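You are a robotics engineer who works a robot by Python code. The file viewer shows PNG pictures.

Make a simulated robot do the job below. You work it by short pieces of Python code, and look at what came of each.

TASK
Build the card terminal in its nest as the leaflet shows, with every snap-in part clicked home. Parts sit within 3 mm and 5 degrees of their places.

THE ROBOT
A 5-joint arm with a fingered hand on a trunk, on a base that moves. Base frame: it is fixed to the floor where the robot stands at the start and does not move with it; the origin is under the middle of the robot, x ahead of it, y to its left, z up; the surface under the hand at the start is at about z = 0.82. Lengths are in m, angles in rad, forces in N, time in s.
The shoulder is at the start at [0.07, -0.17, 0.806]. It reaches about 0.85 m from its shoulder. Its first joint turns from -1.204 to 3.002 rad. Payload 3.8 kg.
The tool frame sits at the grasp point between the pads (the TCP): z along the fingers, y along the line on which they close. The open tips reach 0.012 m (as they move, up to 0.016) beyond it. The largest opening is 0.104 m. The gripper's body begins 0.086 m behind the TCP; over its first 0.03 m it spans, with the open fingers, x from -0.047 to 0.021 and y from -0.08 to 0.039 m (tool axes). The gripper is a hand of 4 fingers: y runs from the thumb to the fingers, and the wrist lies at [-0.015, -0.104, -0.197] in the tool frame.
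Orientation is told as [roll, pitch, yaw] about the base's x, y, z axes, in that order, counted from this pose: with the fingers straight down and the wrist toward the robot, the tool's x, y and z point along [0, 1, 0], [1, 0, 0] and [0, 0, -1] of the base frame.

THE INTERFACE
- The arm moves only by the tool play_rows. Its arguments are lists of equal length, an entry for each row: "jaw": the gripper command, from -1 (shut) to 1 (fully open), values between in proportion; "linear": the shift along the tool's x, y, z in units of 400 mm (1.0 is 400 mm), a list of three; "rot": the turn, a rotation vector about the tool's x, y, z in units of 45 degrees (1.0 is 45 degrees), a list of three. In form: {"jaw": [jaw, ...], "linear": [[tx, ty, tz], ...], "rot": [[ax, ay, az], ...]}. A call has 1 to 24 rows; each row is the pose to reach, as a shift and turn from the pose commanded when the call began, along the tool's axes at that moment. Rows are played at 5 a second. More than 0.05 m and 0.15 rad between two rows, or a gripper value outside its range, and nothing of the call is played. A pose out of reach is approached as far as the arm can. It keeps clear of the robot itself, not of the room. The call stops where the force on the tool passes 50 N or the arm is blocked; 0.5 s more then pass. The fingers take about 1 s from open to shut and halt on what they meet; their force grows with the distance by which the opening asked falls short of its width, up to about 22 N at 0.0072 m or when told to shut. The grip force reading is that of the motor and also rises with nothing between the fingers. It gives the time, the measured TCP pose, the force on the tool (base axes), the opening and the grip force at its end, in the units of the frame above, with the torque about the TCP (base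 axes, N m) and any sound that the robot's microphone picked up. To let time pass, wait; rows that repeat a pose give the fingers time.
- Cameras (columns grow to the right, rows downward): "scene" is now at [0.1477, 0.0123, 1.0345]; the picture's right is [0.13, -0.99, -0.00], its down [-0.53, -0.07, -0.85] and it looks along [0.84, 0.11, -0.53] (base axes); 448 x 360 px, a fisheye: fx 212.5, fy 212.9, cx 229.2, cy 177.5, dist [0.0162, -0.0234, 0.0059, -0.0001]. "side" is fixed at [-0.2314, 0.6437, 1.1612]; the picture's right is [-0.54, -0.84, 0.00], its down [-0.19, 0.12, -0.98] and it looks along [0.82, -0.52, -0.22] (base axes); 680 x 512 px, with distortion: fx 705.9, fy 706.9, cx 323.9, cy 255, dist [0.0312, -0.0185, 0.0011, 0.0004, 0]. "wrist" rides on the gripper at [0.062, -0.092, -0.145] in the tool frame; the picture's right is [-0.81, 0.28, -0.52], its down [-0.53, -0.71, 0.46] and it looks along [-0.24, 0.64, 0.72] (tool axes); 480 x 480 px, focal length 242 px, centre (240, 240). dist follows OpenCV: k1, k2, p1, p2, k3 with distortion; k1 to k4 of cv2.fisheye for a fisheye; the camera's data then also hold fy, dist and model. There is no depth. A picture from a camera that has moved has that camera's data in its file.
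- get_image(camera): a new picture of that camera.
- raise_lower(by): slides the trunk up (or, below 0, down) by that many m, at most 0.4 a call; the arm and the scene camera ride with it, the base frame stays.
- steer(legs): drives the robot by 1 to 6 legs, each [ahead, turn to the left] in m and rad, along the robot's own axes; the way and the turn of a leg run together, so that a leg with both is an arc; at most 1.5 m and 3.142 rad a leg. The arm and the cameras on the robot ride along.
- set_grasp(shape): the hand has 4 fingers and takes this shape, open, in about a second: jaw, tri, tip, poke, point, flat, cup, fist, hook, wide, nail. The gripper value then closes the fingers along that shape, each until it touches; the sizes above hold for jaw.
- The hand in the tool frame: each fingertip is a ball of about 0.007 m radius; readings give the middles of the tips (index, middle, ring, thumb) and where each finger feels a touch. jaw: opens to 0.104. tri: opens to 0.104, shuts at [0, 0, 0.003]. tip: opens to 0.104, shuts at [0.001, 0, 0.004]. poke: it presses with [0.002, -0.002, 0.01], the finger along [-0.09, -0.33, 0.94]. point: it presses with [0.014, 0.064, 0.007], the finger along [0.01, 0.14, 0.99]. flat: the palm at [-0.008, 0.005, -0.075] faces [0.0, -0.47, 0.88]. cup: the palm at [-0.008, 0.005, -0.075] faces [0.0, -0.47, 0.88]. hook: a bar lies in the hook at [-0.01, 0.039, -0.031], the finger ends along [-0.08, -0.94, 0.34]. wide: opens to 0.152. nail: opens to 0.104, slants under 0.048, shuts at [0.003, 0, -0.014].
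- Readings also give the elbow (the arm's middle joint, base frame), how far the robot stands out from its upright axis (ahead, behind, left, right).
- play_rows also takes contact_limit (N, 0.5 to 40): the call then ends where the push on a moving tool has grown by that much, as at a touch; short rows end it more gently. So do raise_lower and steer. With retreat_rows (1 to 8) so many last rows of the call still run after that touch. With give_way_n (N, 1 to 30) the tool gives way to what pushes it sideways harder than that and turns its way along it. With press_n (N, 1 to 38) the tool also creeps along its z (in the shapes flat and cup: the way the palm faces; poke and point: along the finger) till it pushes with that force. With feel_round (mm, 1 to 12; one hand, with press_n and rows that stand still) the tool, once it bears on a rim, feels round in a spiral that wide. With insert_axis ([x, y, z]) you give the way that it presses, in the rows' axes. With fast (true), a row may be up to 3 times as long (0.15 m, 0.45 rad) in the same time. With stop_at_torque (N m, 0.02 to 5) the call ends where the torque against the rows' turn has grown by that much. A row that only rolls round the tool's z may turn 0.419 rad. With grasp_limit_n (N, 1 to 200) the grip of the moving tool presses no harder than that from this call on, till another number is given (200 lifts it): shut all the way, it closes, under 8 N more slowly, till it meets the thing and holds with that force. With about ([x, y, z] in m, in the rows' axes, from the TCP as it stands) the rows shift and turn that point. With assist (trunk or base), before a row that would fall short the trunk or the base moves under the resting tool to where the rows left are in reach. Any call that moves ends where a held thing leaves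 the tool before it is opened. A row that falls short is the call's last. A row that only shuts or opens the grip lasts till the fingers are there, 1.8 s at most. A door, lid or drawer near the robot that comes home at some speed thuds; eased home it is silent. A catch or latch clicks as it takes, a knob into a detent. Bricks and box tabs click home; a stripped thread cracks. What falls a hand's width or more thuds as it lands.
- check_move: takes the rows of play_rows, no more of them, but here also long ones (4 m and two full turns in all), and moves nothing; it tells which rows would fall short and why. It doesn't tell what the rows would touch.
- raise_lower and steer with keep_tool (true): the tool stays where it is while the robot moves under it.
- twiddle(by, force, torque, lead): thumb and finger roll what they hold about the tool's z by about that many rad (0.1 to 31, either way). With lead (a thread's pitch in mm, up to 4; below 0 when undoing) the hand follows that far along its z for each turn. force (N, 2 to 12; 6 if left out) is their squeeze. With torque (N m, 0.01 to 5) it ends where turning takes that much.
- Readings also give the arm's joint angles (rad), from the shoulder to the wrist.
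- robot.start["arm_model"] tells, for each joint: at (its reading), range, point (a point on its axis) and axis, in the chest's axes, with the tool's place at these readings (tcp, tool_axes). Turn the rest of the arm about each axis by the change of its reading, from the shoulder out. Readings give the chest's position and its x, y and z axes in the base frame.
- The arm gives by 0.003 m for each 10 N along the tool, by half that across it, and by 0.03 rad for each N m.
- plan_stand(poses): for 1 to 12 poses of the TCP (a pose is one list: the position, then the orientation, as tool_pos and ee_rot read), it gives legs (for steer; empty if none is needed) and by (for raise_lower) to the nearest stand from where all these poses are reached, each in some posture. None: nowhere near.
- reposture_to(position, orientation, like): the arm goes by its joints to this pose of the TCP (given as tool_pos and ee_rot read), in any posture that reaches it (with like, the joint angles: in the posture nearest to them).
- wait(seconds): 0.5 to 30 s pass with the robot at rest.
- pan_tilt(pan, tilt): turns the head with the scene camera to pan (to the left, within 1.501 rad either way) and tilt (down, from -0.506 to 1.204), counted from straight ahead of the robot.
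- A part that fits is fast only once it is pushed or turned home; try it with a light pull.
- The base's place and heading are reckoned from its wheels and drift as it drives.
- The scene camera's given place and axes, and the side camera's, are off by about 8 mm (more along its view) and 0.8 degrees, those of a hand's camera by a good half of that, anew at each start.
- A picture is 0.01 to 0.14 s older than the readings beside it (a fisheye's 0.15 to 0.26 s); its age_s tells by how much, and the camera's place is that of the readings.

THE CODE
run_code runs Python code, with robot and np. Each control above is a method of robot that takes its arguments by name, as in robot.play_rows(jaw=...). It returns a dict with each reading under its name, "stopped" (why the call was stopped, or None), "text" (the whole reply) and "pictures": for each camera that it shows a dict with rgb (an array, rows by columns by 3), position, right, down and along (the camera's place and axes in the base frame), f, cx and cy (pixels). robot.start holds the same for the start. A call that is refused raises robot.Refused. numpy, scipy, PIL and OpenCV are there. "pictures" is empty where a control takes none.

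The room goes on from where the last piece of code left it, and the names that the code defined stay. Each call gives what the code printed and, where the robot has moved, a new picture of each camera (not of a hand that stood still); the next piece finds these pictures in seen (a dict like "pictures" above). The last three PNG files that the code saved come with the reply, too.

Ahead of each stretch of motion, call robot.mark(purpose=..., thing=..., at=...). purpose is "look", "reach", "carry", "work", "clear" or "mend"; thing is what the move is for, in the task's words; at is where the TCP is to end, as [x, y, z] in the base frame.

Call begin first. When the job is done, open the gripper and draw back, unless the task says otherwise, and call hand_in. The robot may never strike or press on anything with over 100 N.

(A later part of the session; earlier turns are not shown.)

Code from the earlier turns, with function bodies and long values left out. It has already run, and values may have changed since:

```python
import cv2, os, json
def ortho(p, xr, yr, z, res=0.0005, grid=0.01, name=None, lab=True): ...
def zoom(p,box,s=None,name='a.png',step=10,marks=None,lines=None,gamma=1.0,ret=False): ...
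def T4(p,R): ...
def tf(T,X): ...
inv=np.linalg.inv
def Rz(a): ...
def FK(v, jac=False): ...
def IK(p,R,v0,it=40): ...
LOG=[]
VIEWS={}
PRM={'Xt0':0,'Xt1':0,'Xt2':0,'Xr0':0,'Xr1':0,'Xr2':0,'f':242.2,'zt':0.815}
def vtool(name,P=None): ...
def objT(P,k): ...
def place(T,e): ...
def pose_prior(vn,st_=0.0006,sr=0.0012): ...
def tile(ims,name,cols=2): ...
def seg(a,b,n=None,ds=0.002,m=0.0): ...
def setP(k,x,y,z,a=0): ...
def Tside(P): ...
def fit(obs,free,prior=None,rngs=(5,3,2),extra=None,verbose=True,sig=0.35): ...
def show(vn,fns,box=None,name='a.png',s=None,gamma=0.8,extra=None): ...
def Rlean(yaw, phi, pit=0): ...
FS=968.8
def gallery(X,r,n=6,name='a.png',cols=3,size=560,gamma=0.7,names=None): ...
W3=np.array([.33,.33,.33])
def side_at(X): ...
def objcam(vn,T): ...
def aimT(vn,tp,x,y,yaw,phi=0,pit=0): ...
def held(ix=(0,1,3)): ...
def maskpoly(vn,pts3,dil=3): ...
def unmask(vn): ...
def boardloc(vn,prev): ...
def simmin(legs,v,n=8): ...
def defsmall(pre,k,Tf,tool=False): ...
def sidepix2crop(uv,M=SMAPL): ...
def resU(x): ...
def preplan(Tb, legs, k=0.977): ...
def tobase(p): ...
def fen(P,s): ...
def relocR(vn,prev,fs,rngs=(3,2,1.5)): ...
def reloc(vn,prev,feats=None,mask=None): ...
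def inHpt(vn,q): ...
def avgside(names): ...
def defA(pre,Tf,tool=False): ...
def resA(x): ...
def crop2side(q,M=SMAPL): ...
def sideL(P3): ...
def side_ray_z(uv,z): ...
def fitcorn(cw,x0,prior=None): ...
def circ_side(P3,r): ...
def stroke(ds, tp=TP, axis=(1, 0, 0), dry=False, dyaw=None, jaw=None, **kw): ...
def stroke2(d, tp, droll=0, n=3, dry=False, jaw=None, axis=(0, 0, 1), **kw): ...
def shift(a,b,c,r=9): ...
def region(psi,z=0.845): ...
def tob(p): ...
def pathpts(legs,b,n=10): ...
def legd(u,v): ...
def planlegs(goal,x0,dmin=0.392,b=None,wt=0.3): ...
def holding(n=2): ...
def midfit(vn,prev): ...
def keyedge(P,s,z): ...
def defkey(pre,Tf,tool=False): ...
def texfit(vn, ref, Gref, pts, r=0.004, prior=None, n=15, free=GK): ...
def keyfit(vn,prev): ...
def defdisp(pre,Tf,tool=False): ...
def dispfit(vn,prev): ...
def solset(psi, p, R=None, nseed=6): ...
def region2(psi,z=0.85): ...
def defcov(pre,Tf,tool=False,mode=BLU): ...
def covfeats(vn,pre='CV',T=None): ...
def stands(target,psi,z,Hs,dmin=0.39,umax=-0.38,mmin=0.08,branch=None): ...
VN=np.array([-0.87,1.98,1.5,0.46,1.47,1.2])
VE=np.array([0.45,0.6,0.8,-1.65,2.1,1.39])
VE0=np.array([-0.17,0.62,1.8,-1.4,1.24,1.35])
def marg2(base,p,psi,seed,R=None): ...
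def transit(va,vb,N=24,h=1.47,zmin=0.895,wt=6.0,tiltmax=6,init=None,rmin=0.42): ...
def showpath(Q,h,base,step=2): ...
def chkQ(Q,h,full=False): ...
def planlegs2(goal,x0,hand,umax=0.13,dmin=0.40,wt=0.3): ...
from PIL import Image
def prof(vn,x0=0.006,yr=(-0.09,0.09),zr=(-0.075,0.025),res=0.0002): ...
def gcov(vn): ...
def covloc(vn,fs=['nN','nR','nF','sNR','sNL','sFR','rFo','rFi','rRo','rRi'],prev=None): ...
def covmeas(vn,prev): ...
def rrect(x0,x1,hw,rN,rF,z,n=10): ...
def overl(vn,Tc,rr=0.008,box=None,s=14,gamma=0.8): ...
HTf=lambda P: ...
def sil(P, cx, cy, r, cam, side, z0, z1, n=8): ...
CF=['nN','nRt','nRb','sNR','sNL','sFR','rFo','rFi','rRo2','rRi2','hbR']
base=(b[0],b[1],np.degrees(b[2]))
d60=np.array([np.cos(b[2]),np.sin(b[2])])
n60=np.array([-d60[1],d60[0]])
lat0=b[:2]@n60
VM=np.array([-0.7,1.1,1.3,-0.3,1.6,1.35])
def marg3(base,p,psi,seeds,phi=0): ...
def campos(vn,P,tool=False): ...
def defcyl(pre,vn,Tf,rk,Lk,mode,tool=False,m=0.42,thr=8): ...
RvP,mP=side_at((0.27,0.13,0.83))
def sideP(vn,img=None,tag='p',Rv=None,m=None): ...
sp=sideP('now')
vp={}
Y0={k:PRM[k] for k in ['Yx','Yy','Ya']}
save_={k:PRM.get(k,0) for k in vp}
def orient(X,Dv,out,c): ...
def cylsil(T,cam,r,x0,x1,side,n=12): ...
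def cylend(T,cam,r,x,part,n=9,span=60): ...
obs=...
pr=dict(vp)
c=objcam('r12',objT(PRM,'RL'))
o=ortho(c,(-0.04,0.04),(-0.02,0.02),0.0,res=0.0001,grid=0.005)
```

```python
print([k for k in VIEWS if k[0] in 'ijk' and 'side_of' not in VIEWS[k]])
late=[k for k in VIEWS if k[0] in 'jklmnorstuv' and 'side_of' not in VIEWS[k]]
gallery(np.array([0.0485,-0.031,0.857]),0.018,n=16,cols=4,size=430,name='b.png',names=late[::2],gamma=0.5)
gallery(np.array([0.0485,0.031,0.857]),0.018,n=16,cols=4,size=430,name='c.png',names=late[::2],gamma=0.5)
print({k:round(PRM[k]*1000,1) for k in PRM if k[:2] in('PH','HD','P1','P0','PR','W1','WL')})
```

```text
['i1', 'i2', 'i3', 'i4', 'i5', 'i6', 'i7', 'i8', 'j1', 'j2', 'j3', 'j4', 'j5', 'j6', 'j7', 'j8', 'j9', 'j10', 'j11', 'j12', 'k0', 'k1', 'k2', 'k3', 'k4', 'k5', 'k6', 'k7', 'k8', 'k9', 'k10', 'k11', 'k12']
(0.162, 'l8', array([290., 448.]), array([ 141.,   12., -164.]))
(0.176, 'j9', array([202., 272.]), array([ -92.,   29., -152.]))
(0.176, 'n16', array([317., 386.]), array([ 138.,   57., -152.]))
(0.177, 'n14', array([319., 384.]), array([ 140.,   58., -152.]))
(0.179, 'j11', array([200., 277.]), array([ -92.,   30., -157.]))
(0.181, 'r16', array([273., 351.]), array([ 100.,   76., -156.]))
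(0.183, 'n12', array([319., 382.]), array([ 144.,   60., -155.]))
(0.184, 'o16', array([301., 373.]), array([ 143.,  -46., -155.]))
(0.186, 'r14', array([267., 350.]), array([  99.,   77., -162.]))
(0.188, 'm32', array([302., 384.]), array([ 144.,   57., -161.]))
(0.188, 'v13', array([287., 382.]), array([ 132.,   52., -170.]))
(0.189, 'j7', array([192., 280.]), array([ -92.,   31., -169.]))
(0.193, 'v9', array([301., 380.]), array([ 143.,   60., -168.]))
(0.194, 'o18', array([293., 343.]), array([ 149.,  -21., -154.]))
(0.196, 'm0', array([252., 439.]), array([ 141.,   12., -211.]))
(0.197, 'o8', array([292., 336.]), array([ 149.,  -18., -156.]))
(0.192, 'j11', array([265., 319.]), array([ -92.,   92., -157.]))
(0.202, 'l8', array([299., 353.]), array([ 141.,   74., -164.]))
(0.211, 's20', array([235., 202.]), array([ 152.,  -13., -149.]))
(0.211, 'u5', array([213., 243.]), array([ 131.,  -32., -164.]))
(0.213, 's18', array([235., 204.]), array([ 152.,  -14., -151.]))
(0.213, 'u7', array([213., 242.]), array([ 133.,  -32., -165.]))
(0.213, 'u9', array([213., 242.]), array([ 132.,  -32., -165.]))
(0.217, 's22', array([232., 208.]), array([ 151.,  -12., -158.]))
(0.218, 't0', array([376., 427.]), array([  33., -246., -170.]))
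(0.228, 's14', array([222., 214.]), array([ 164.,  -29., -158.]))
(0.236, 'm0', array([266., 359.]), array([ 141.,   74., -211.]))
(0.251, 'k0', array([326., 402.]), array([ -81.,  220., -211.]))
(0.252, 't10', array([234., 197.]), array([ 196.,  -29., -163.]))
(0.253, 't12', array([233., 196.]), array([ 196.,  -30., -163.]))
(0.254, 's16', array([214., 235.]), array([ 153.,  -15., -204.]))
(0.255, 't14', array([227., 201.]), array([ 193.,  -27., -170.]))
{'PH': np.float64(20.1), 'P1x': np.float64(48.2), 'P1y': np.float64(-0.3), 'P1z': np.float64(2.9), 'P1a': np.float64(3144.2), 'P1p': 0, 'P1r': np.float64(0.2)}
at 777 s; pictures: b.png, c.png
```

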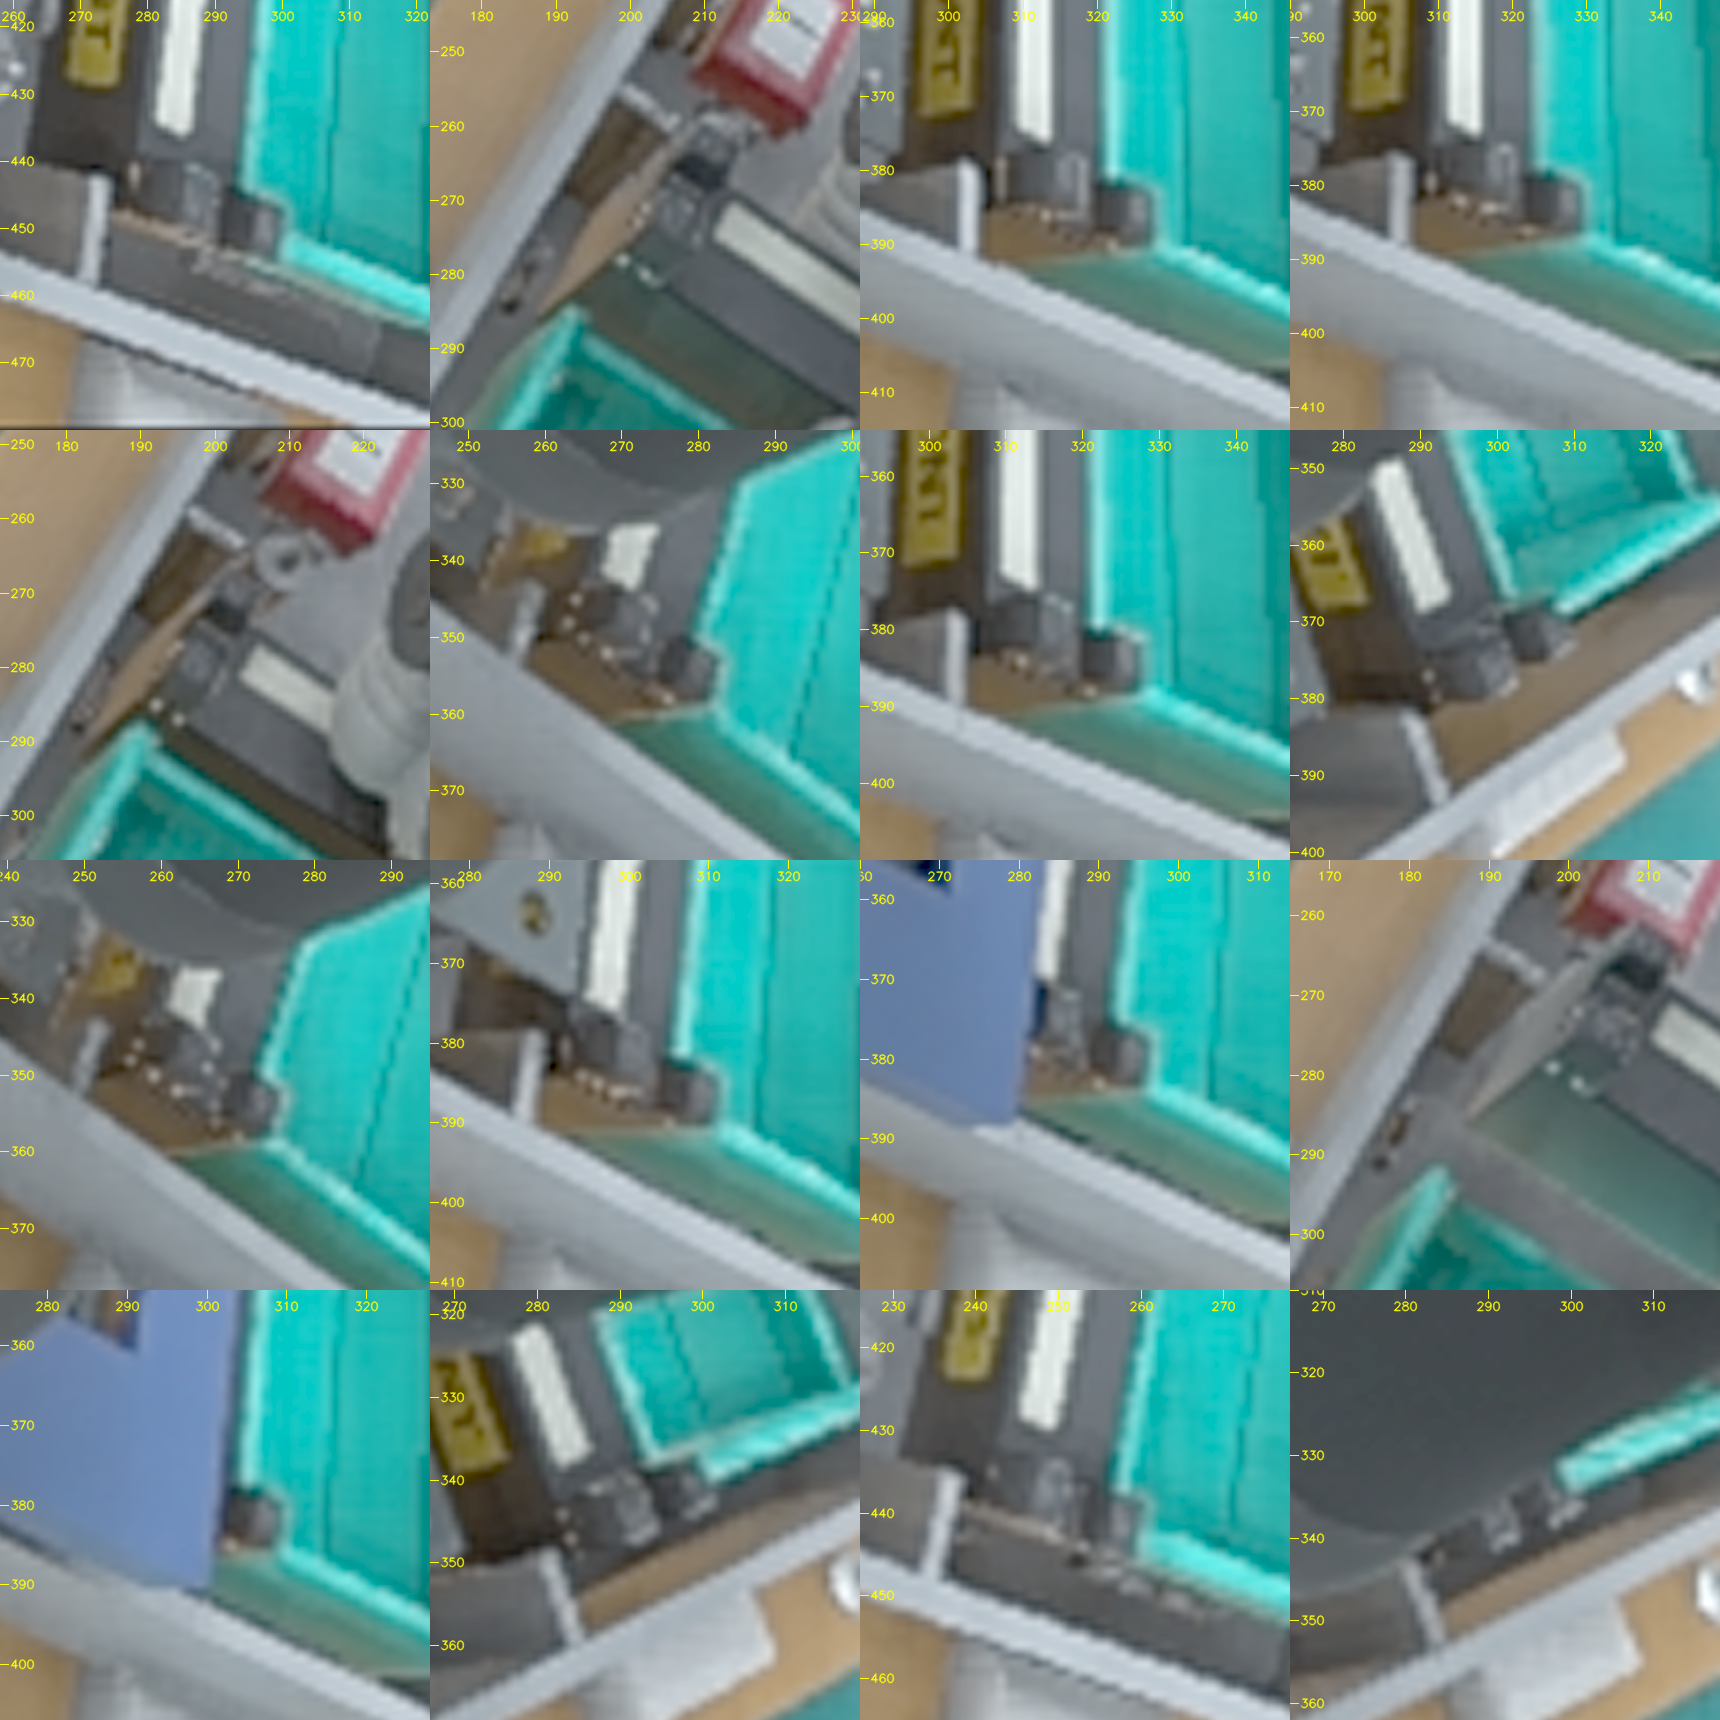

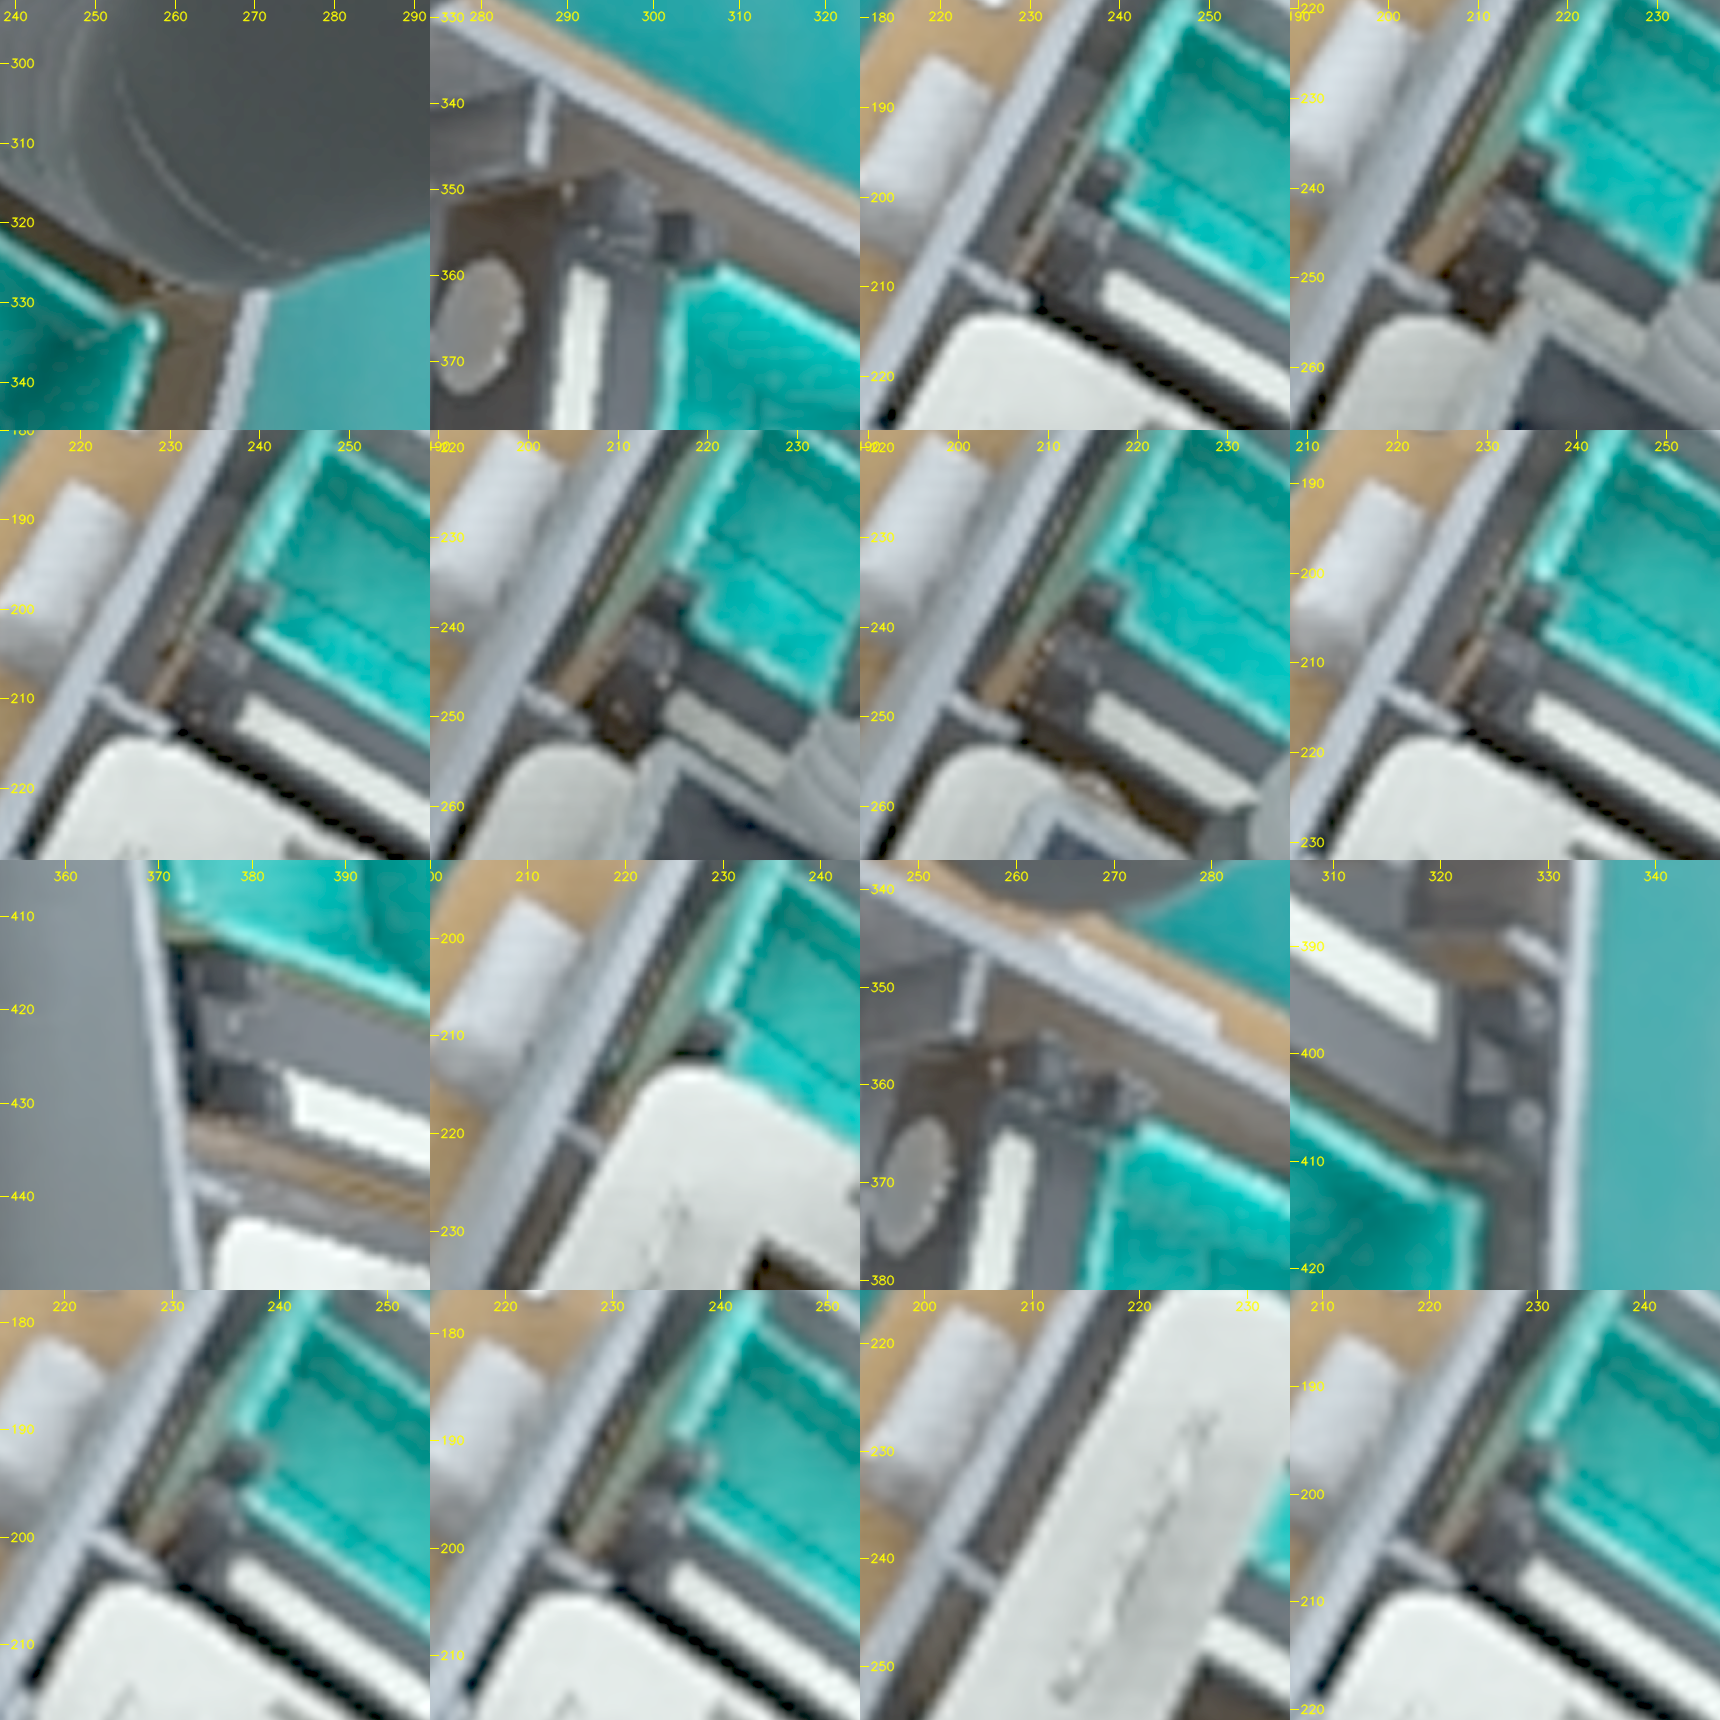

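```python
HT=HTf(PRM)
def fk(vn,sgn,z):
    yr=(0.018,0.044) if sgn>0 else (-0.044,-0.018)
    o=ortho(objcam(vn,HT),(0.034,0.064),yr,z,res=0.0001,grid=0); o=np.ascontiguousarray((255*np.clip(o/170.,0,1)**0.6).astype(np.uint8))
    for x in np.arange(0.035,0.064,0.005):
        r_=int(round((0.064-x)/0.0001)); cv2.putText(o,'%d'%round(x*1000),(0,r_+4),0,0.35,(255,255,0),1)
        for y in np.arange(np.ceil(yr[0]/0.005)*0.005,yr[1],0.005): cv2.circle(o,(int(round((yr[1]-y)/0.0001)),r_),1,(255,0,255),-1)
    for y in np.arange(np.ceil(yr[0]/0.005)*0.005,yr[1],0.005): cv2.putText(o,'%d'%round(y*1000),(int(round((yr[1]-y)/0.0001))-8,296),0,0.35,(255,255,0),1)
    cv2.putText(o,vn+' %d'%round(z*1000),(100,12),0,0.45,(255,255,255),1); return o
relocR('v13','v11',CF)
tile([fk(vn,-1,z) for z in (0.028,0.030,0.032) for vn in ['l8','j11','n16','o16','v13','v0']],'a.png',cols=6)
tile([fk(vn,1,z) for z in (0.028,0.030,0.032) for vn in ['l8','s20','u9','t0','k0','v0']],'b.png',cols=6)
im=np.mean([VIEWS[v]['side']['rgb'].astype(float) for v in ['v0','v1','v2','v3','v4','v5','v6']],0).astype(np.uint8)
zoom(im,(315,295,385,335),s=20,name='c.png',gamma=0.55)
```

```text
v13:nN 20/20 0.18 | v13:nRt 19/30 0.23 | v13:nRb 30/30 0.39 | v13:sNR 10/10 0.21 | v13:sNL 10/10 0.84 | v13:sFR 9/10 0.59 | v13:rFo 18/18 0.38 | v13:rFi 18/18 0.24 | v13:rRo2 14/14 0.11 | v13:rRi2 12/12 0.48 | v13:hbR 26/26 0.31
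v13.t0=0.90(0.14)  v13.t1=-4.02(0.08)  v13.t2=-0.79(0.18)  v13.r0=0.66(0.09)  v13.r1=0.16(0.10)  v13.r2=0.83(0.04)
at 777 s; pictures: a.png, b.png, c.png
```

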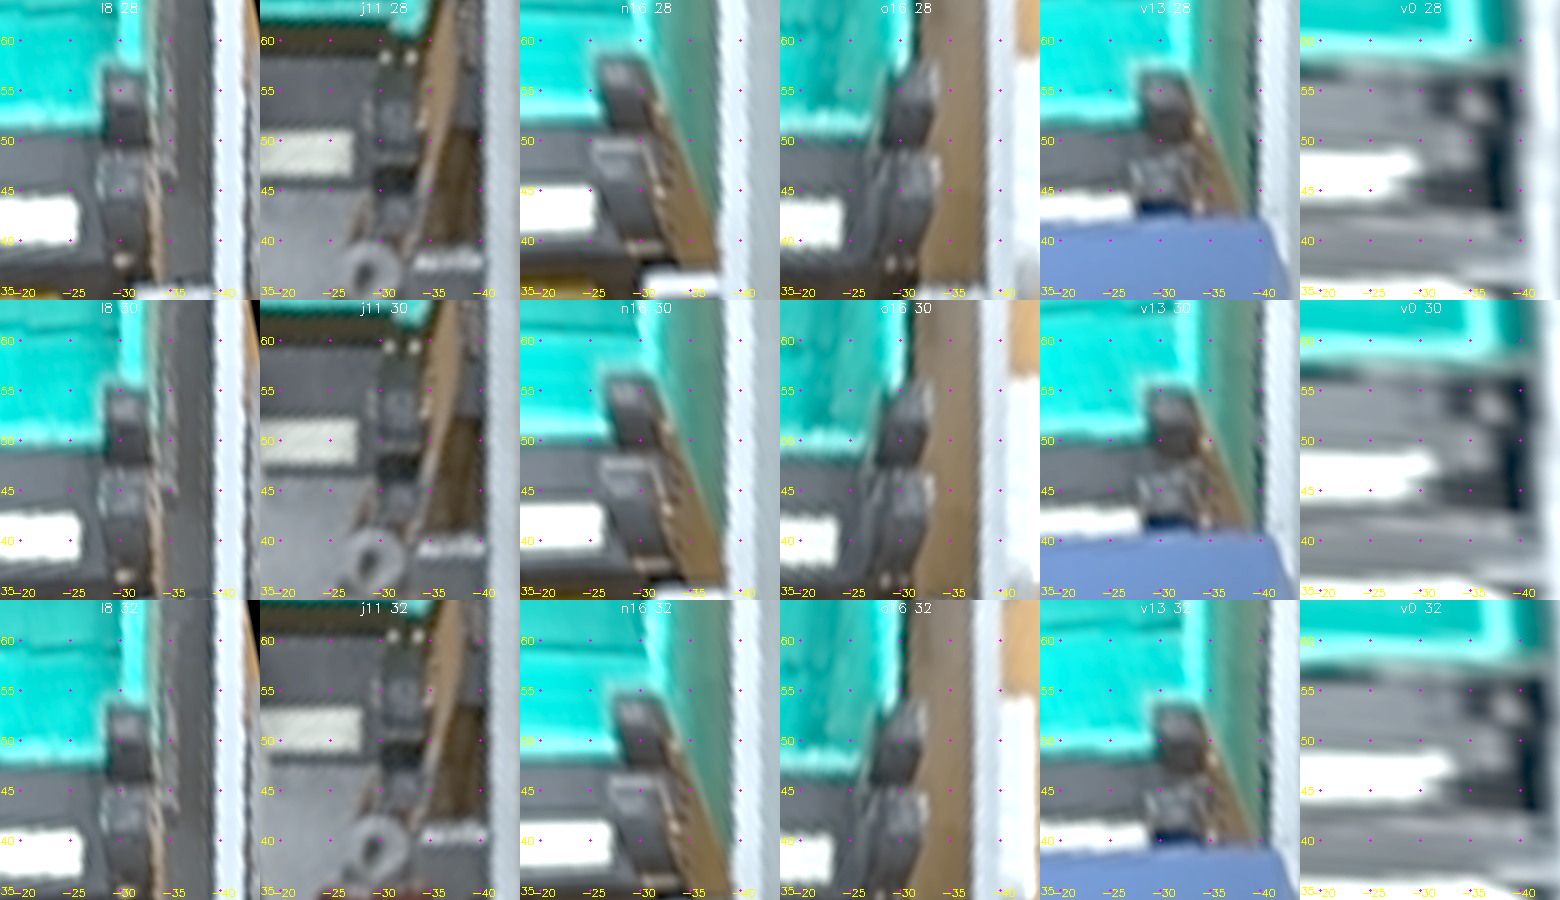

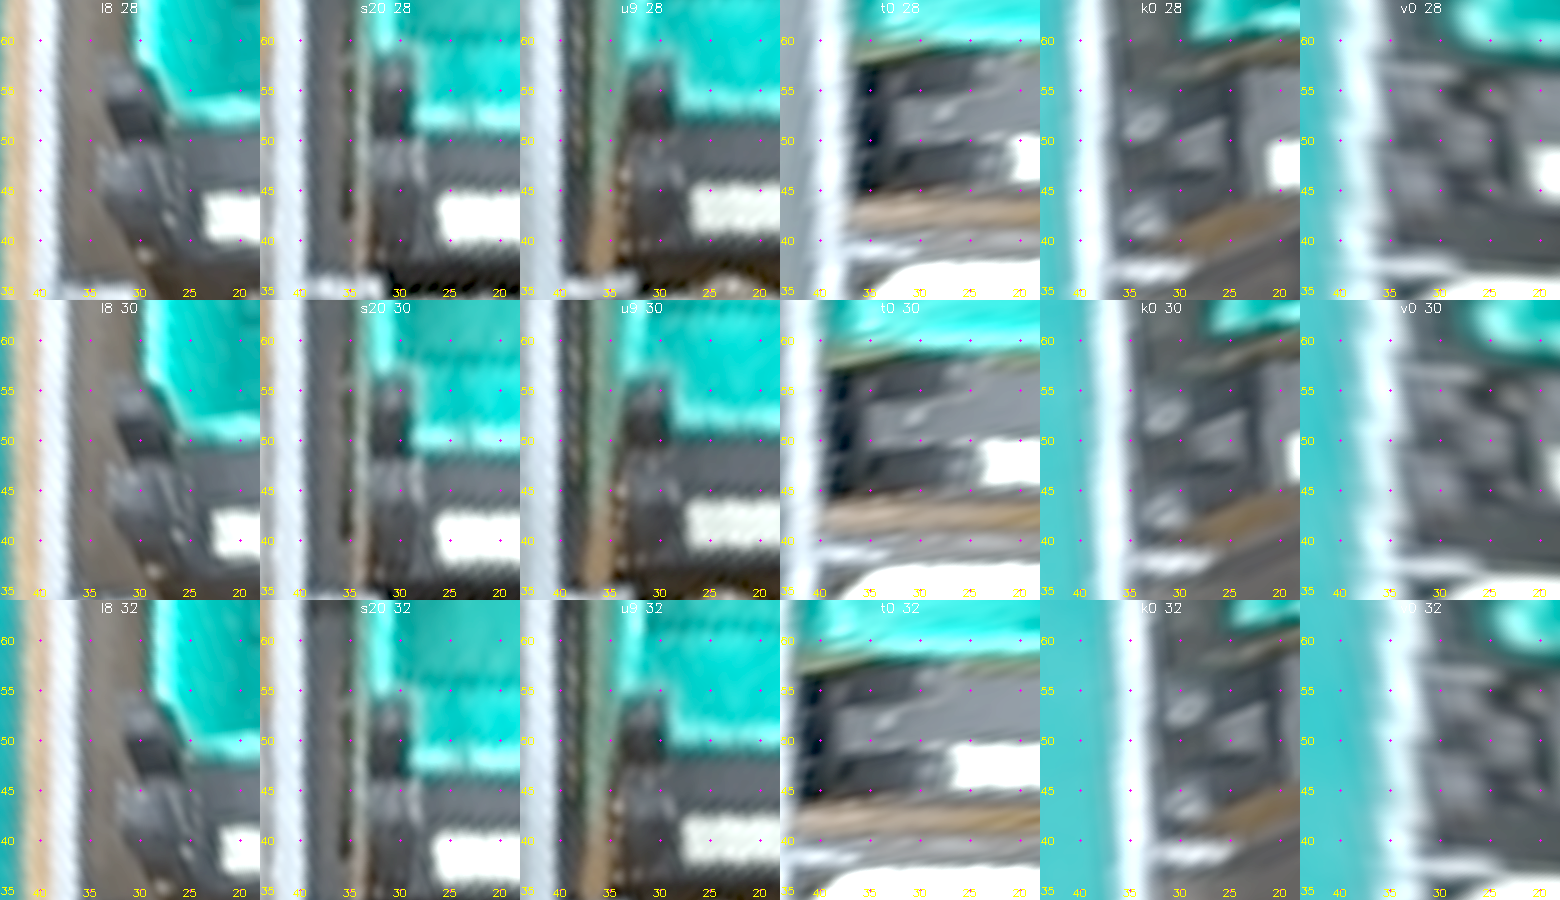

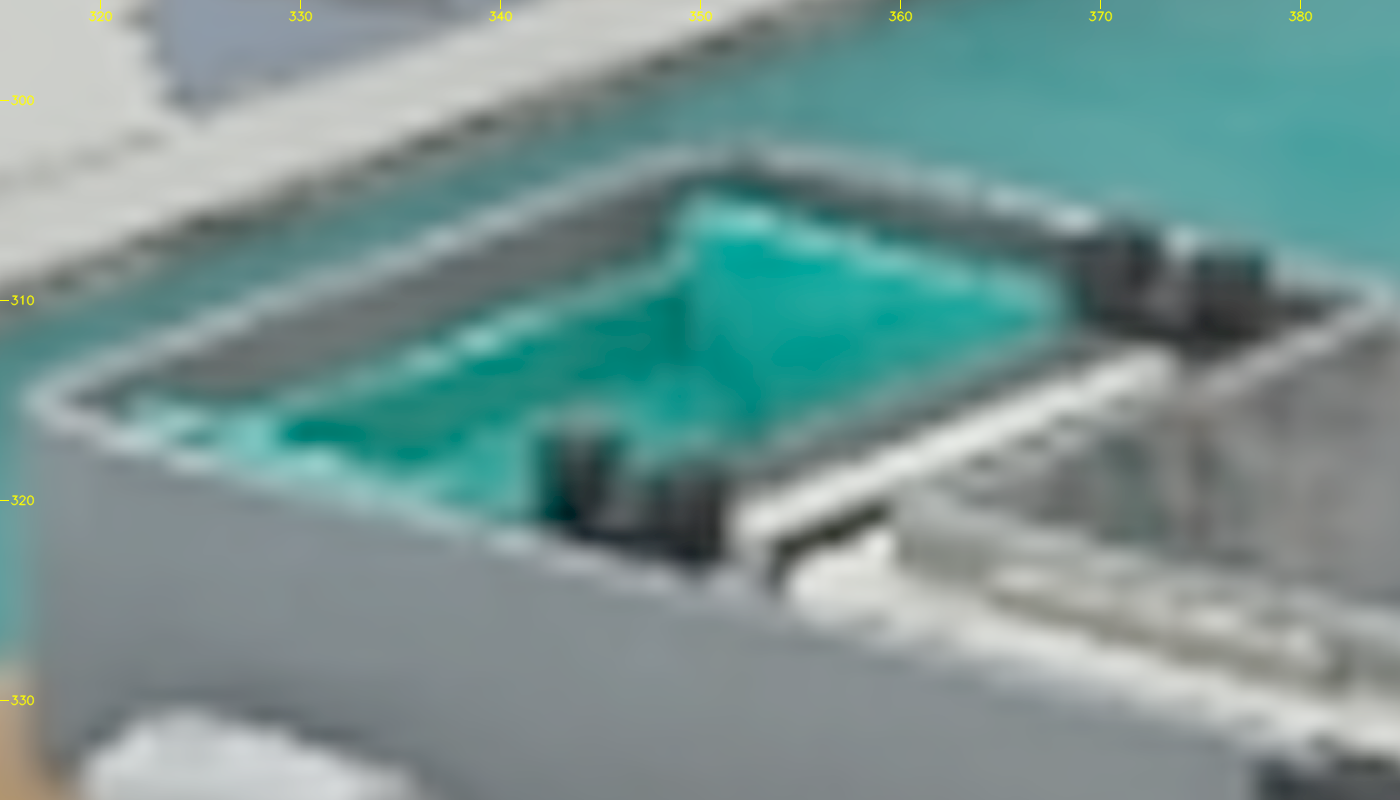

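```python
def marg4(base,p,psi,seeds,phi=0,pit=0):
    best=(-1,None)
    for s in seeds:
        pr=Rz(np.radians(-base[2]))@np.array([p[0]-base[0],p[1]-base[1],p[2]])
        v=IK(pr,Rlean(psi-base[2],phi,pit),s,25)
        if v is None: continue
        c=np.abs(inv(FK(v,True)[2])[:5,:2]).max()
        m=min((v[0]+1.19)*2,2.56-v[1],v[1]+0.1,2.51-v[2],v[2]-0.25,2.0-abs(v[3]),3-abs(v[4]),(1.485-0.03-v[5])*5,(11-c)*0.07)
        if m>best[0]: best=(m,v)
    return best
fl=np.arange(-0.56,-0.05,0.04); print('          ',' '.join('%5.2f'%f for f in fl))
VH=np.array([-0.3,2.3,1.9,0.9,0.6,1.0])
for psi in [0,180]:
  for pit in [-25,-15,-8,0,8,15,25]:
    row=''
    for f in fl:
        p_=f*d60+lat0*n60; m,v=marg4((p_[0],p_[1],base[2]),(0.0483,0,0.862),psi,[VM,VE0,VN] if psi==0 else [VN,VH,VE],0,pit); row+=' %5.2f'%m
    print('%4d %4d '%(psi,pit),row)
for k,(kk,r_) in enumerate(LOG):
    if r_.get('shape')=='nail' and 'fingertips' in r_ and kk in('grip','shape'): print(k,kk,r_['gripper_width'],r_['grip_force'],r_['fingertips'][0],r_['fingertips'][3],r_.get('touch'),r_['ft_force'],r_['tool_pos'][2])
```

```text
-0.56 -0.52 -0.48 -0.44 -0.40 -0.36 -0.32 -0.28 -0.24 -0.20 -0.16 -0.12 -0.08
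   0  -25   -1.00 -1.00 -1.00  0.24  0.26  0.07 -0.36 -0.35 -0.87 -1.00 -1.00 -1.00 -1.00
   0  -15   -1.00 -1.00  0.32  0.40  0.43  0.39  0.16 -1.00 -0.92 -1.00 -1.00 -1.00 -1.00
   0   -8   -1.00  0.27  0.36  0.39  0.40  0.42  0.43  0.15 -1.00 -1.00 -1.00 -1.00 -1.00
   0    0    0.24  0.24  0.22  0.20  0.08  0.02 -0.01  0.02  0.12 -1.00 -1.00 -1.00 -1.00
   0    8    0.11 -0.06 -0.31 -0.74 -1.00 -1.00 -1.00 -1.00 -0.68 -0.40 -0.10 -0.29 -1.00
   0   15   -0.28 -0.52 -0.75 -0.96 -1.00 -1.00 -1.00 -0.88 -0.72 -0.58 -0.43 -0.28 -0.12
   0   25   -0.45 -0.69 -0.87 -1.00 -0.96 -0.91 -0.86 -0.80 -0.75 -0.69 -0.64 -0.58 -0.53
 180  -25   -1.00 -1.00 -1.00 -1.00 -1.00 -1.00 -0.20 -0.47 -0.66 -0.82 -0.83 -1.00 -1.00
 180  -15   -1.00 -1.00 -1.00 -1.00 -1.00 -0.16 -0.39 -0.55 -0.69 -0.81 -0.92 -1.00 -1.00
 180   -8   -1.00 -1.00 -1.00 -1.00 -0.23 -0.31 -0.46 -0.58 -0.70 -0.80 -0.90 -1.00 -1.00
 180    0   -1.00 -1.00 -1.00 -1.00 -0.27 -0.41 -0.52 -0.61 -0.71 -0.80 -0.88 -0.96 -1.00
 180    8   -1.00 -1.00 -1.00 -0.28 -0.39 -0.48 -0.56 -0.64 -0.72 -0.79 -0.86 -0.93 -1.00
 180   15   -1.00 -1.00 -0.30 -0.39 -0.47 -0.54 -0.60 -0.66 -0.73 -0.78 -0.84 -0.90 -0.96
 180   25   -1.00 -0.45 -0.50 -0.54 -0.58 -0.62 -0.66 -0.70 -0.74 -0.78 -0.81 -0.85 -0.89
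68 shape 0.0938 0.2 [0.0016, 0.0541, 0.0041] [-0.0008, -0.0548, 0.0031] None [-0.8, -0.1, -0.8] 0.9104
73 grip 0.0167 6.0 [0.0029, 0.0143, -0.0135] [0.0015, -0.0181, -0.0145] [[0.0036, 0.0083, -0.0133], None, None, [0.0027, -0.0121, -0.0146]] [1.1, -0.1, 0.1] 0.8147
105 shape 0.0932 0.1 [0.0005, 0.0547, 0.0025] [0.0002, -0.0567, 0.0031] None [0.3, -0.1, 0.1] 1.0159
110 grip 0.0172 2.8 [0.0033, 0.0147, -0.014] [0.0022, -0.0177, -0.0159] [[0.0031, 0.0092, -0.0145], None, None, [0.0015, -0.0116, -0.0151]] [-1.3, 0.6, 0.8] 0.8131
115 grip 0.0247 0.2 [0.0027, 0.0198, -0.0117] [0.0016, -0.0196, -0.015] None [0.7, 0.2, -0.6] 0.8423
365 shape 0.0954 0.1 [0.0023, 0.0551, 0.0037] [-0.0008, -0.0547, 0.003] None [-1.1, -0.1, 0.7] 0.9995
366 grip 0.0356 0.0 [0.0024, 0.0231, -0.0138] [0.0019, -0.0259, -0.0153] None [0.1, -0.1, -1.1] 0.9996
372 grip 0.0213 5.3 [0.0028, 0.0177, -0.0139] [0.0034, -0.018, -0.0152] [[0.0017, 0.0131, -0.0103], None, None, [0.0037, -0.0133, -0.0114]] [-1.0, 0.1, 3.1] 0.8234
381 grip 0.0277 0.0 [0.0023, 0.0209, -0.0139] [0.0023, -0.0221, -0.0149] None [0.1, 0.1, 0.1] 0.8458
at 777 s; pictures: none, as the robot has not moved
```

```python
nv=[k for k,p in VIEWS.items() if 'side_of' not in p and p.get('st',{}).get('shape')=='nail']
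for k in nv:
    T=vtool(k); s=VIEWS[k]['st']; print(k,s['gripper_width'],'psi %.0f'%np.degrees(np.arctan2(T[1,1],T[0,1])),(T[:3,3]*1000).round(),'side' in VIEWS[k],end=' | ')
def sidezoom(vn,r=0.05,size=560,gamma=0.7,X=None):
    X=vtool(vn)[:3,3] if X is None else X; Rv,m=side_at(X); sv=sideP(vn,tag='z',Rv=Rv,m=m); d=np.linalg.norm(X-Tside(PRM)[:3,3]); h=int(r*FS/d)
    o=zoom(VIEWS[sv],(240-h,240-h,240+h,240+h),size/(2*h),None,0,gamma=gamma,ret=True); cv2.putText(o,vn,(5,15),0,0.5,(255,255,0),1); return o
sel=[k for k in nv if 'side' in VIEWS[k]]
tile([sidezoom(k,size=430) for k in sel[::max(1,len(sel)//16)][:16]],'a.png',cols=4)
```

```text
d2 0.0338 psi 20 [123.  98. 926.] True | d3 0.0319 psi 20 [125.  95. 828.] True | d4 0.0167 psi 20 [126.  95. 815.] True | d5 0.0139 psi 20 [126.  94. 826.] True | d6 0.0 psi 16 [104.  53. 988.] True | d7 0.0 psi 16 [104.  53. 988.] True | g1 0.0301 psi 0 [ 104. -118.  871.] True | g2 0.0306 psi 0 [ 105. -119.  827.] True | g3 0.0163 psi -0 [ 104. -120.  939.] False | g4 0.0163 psi -2 [-28. -25. 857.] True | g5 0.0163 psi -2 [-26. -25. 844.] True | g6 0.0247 psi -2 [-26. -25. 843.] True | s7 0.0356 psi 44 [ 104.  355. 1000.] True | s8 0.0314 psi -6 [158. 289. 846.] True | s9 0.0314 psi -7 [155. 290. 833.] True | s10 0.0314 psi -7 [155. 289. 822.] True | s11 0.0213 psi -6 [153. 288. 824.] True | s12 0.0207 psi -6 [154. 287. 829.] True | s13 0.0207 psi -6 [154. 287. 904.] True | s14 0.0198 psi -1 [-24.  -3. 866.] True | s15 0.0198 psi -1 [-24.   0. 865.] True | s16 0.0198 psi 1 [-22.  -1. 901.] True | s17 0.0198 psi 1 [-22.  -0. 856.] True | s18 0.0199 psi 1 [-22.  -1. 848.] True | s19 0.0199 psi 1 [-22.  -1. 848.] True | s20 0.0206 psi 1 [-22.  -1. 845.] True | s21 0.0277 psi 1 [-21.  -1. 846.] True | s22 0.0277 psi 1 [-22.  -1. 854.]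 True | s23 0.0277 psi 1 [-20.  -4. 908.] True |
at 777 s; pictures: a.png
```

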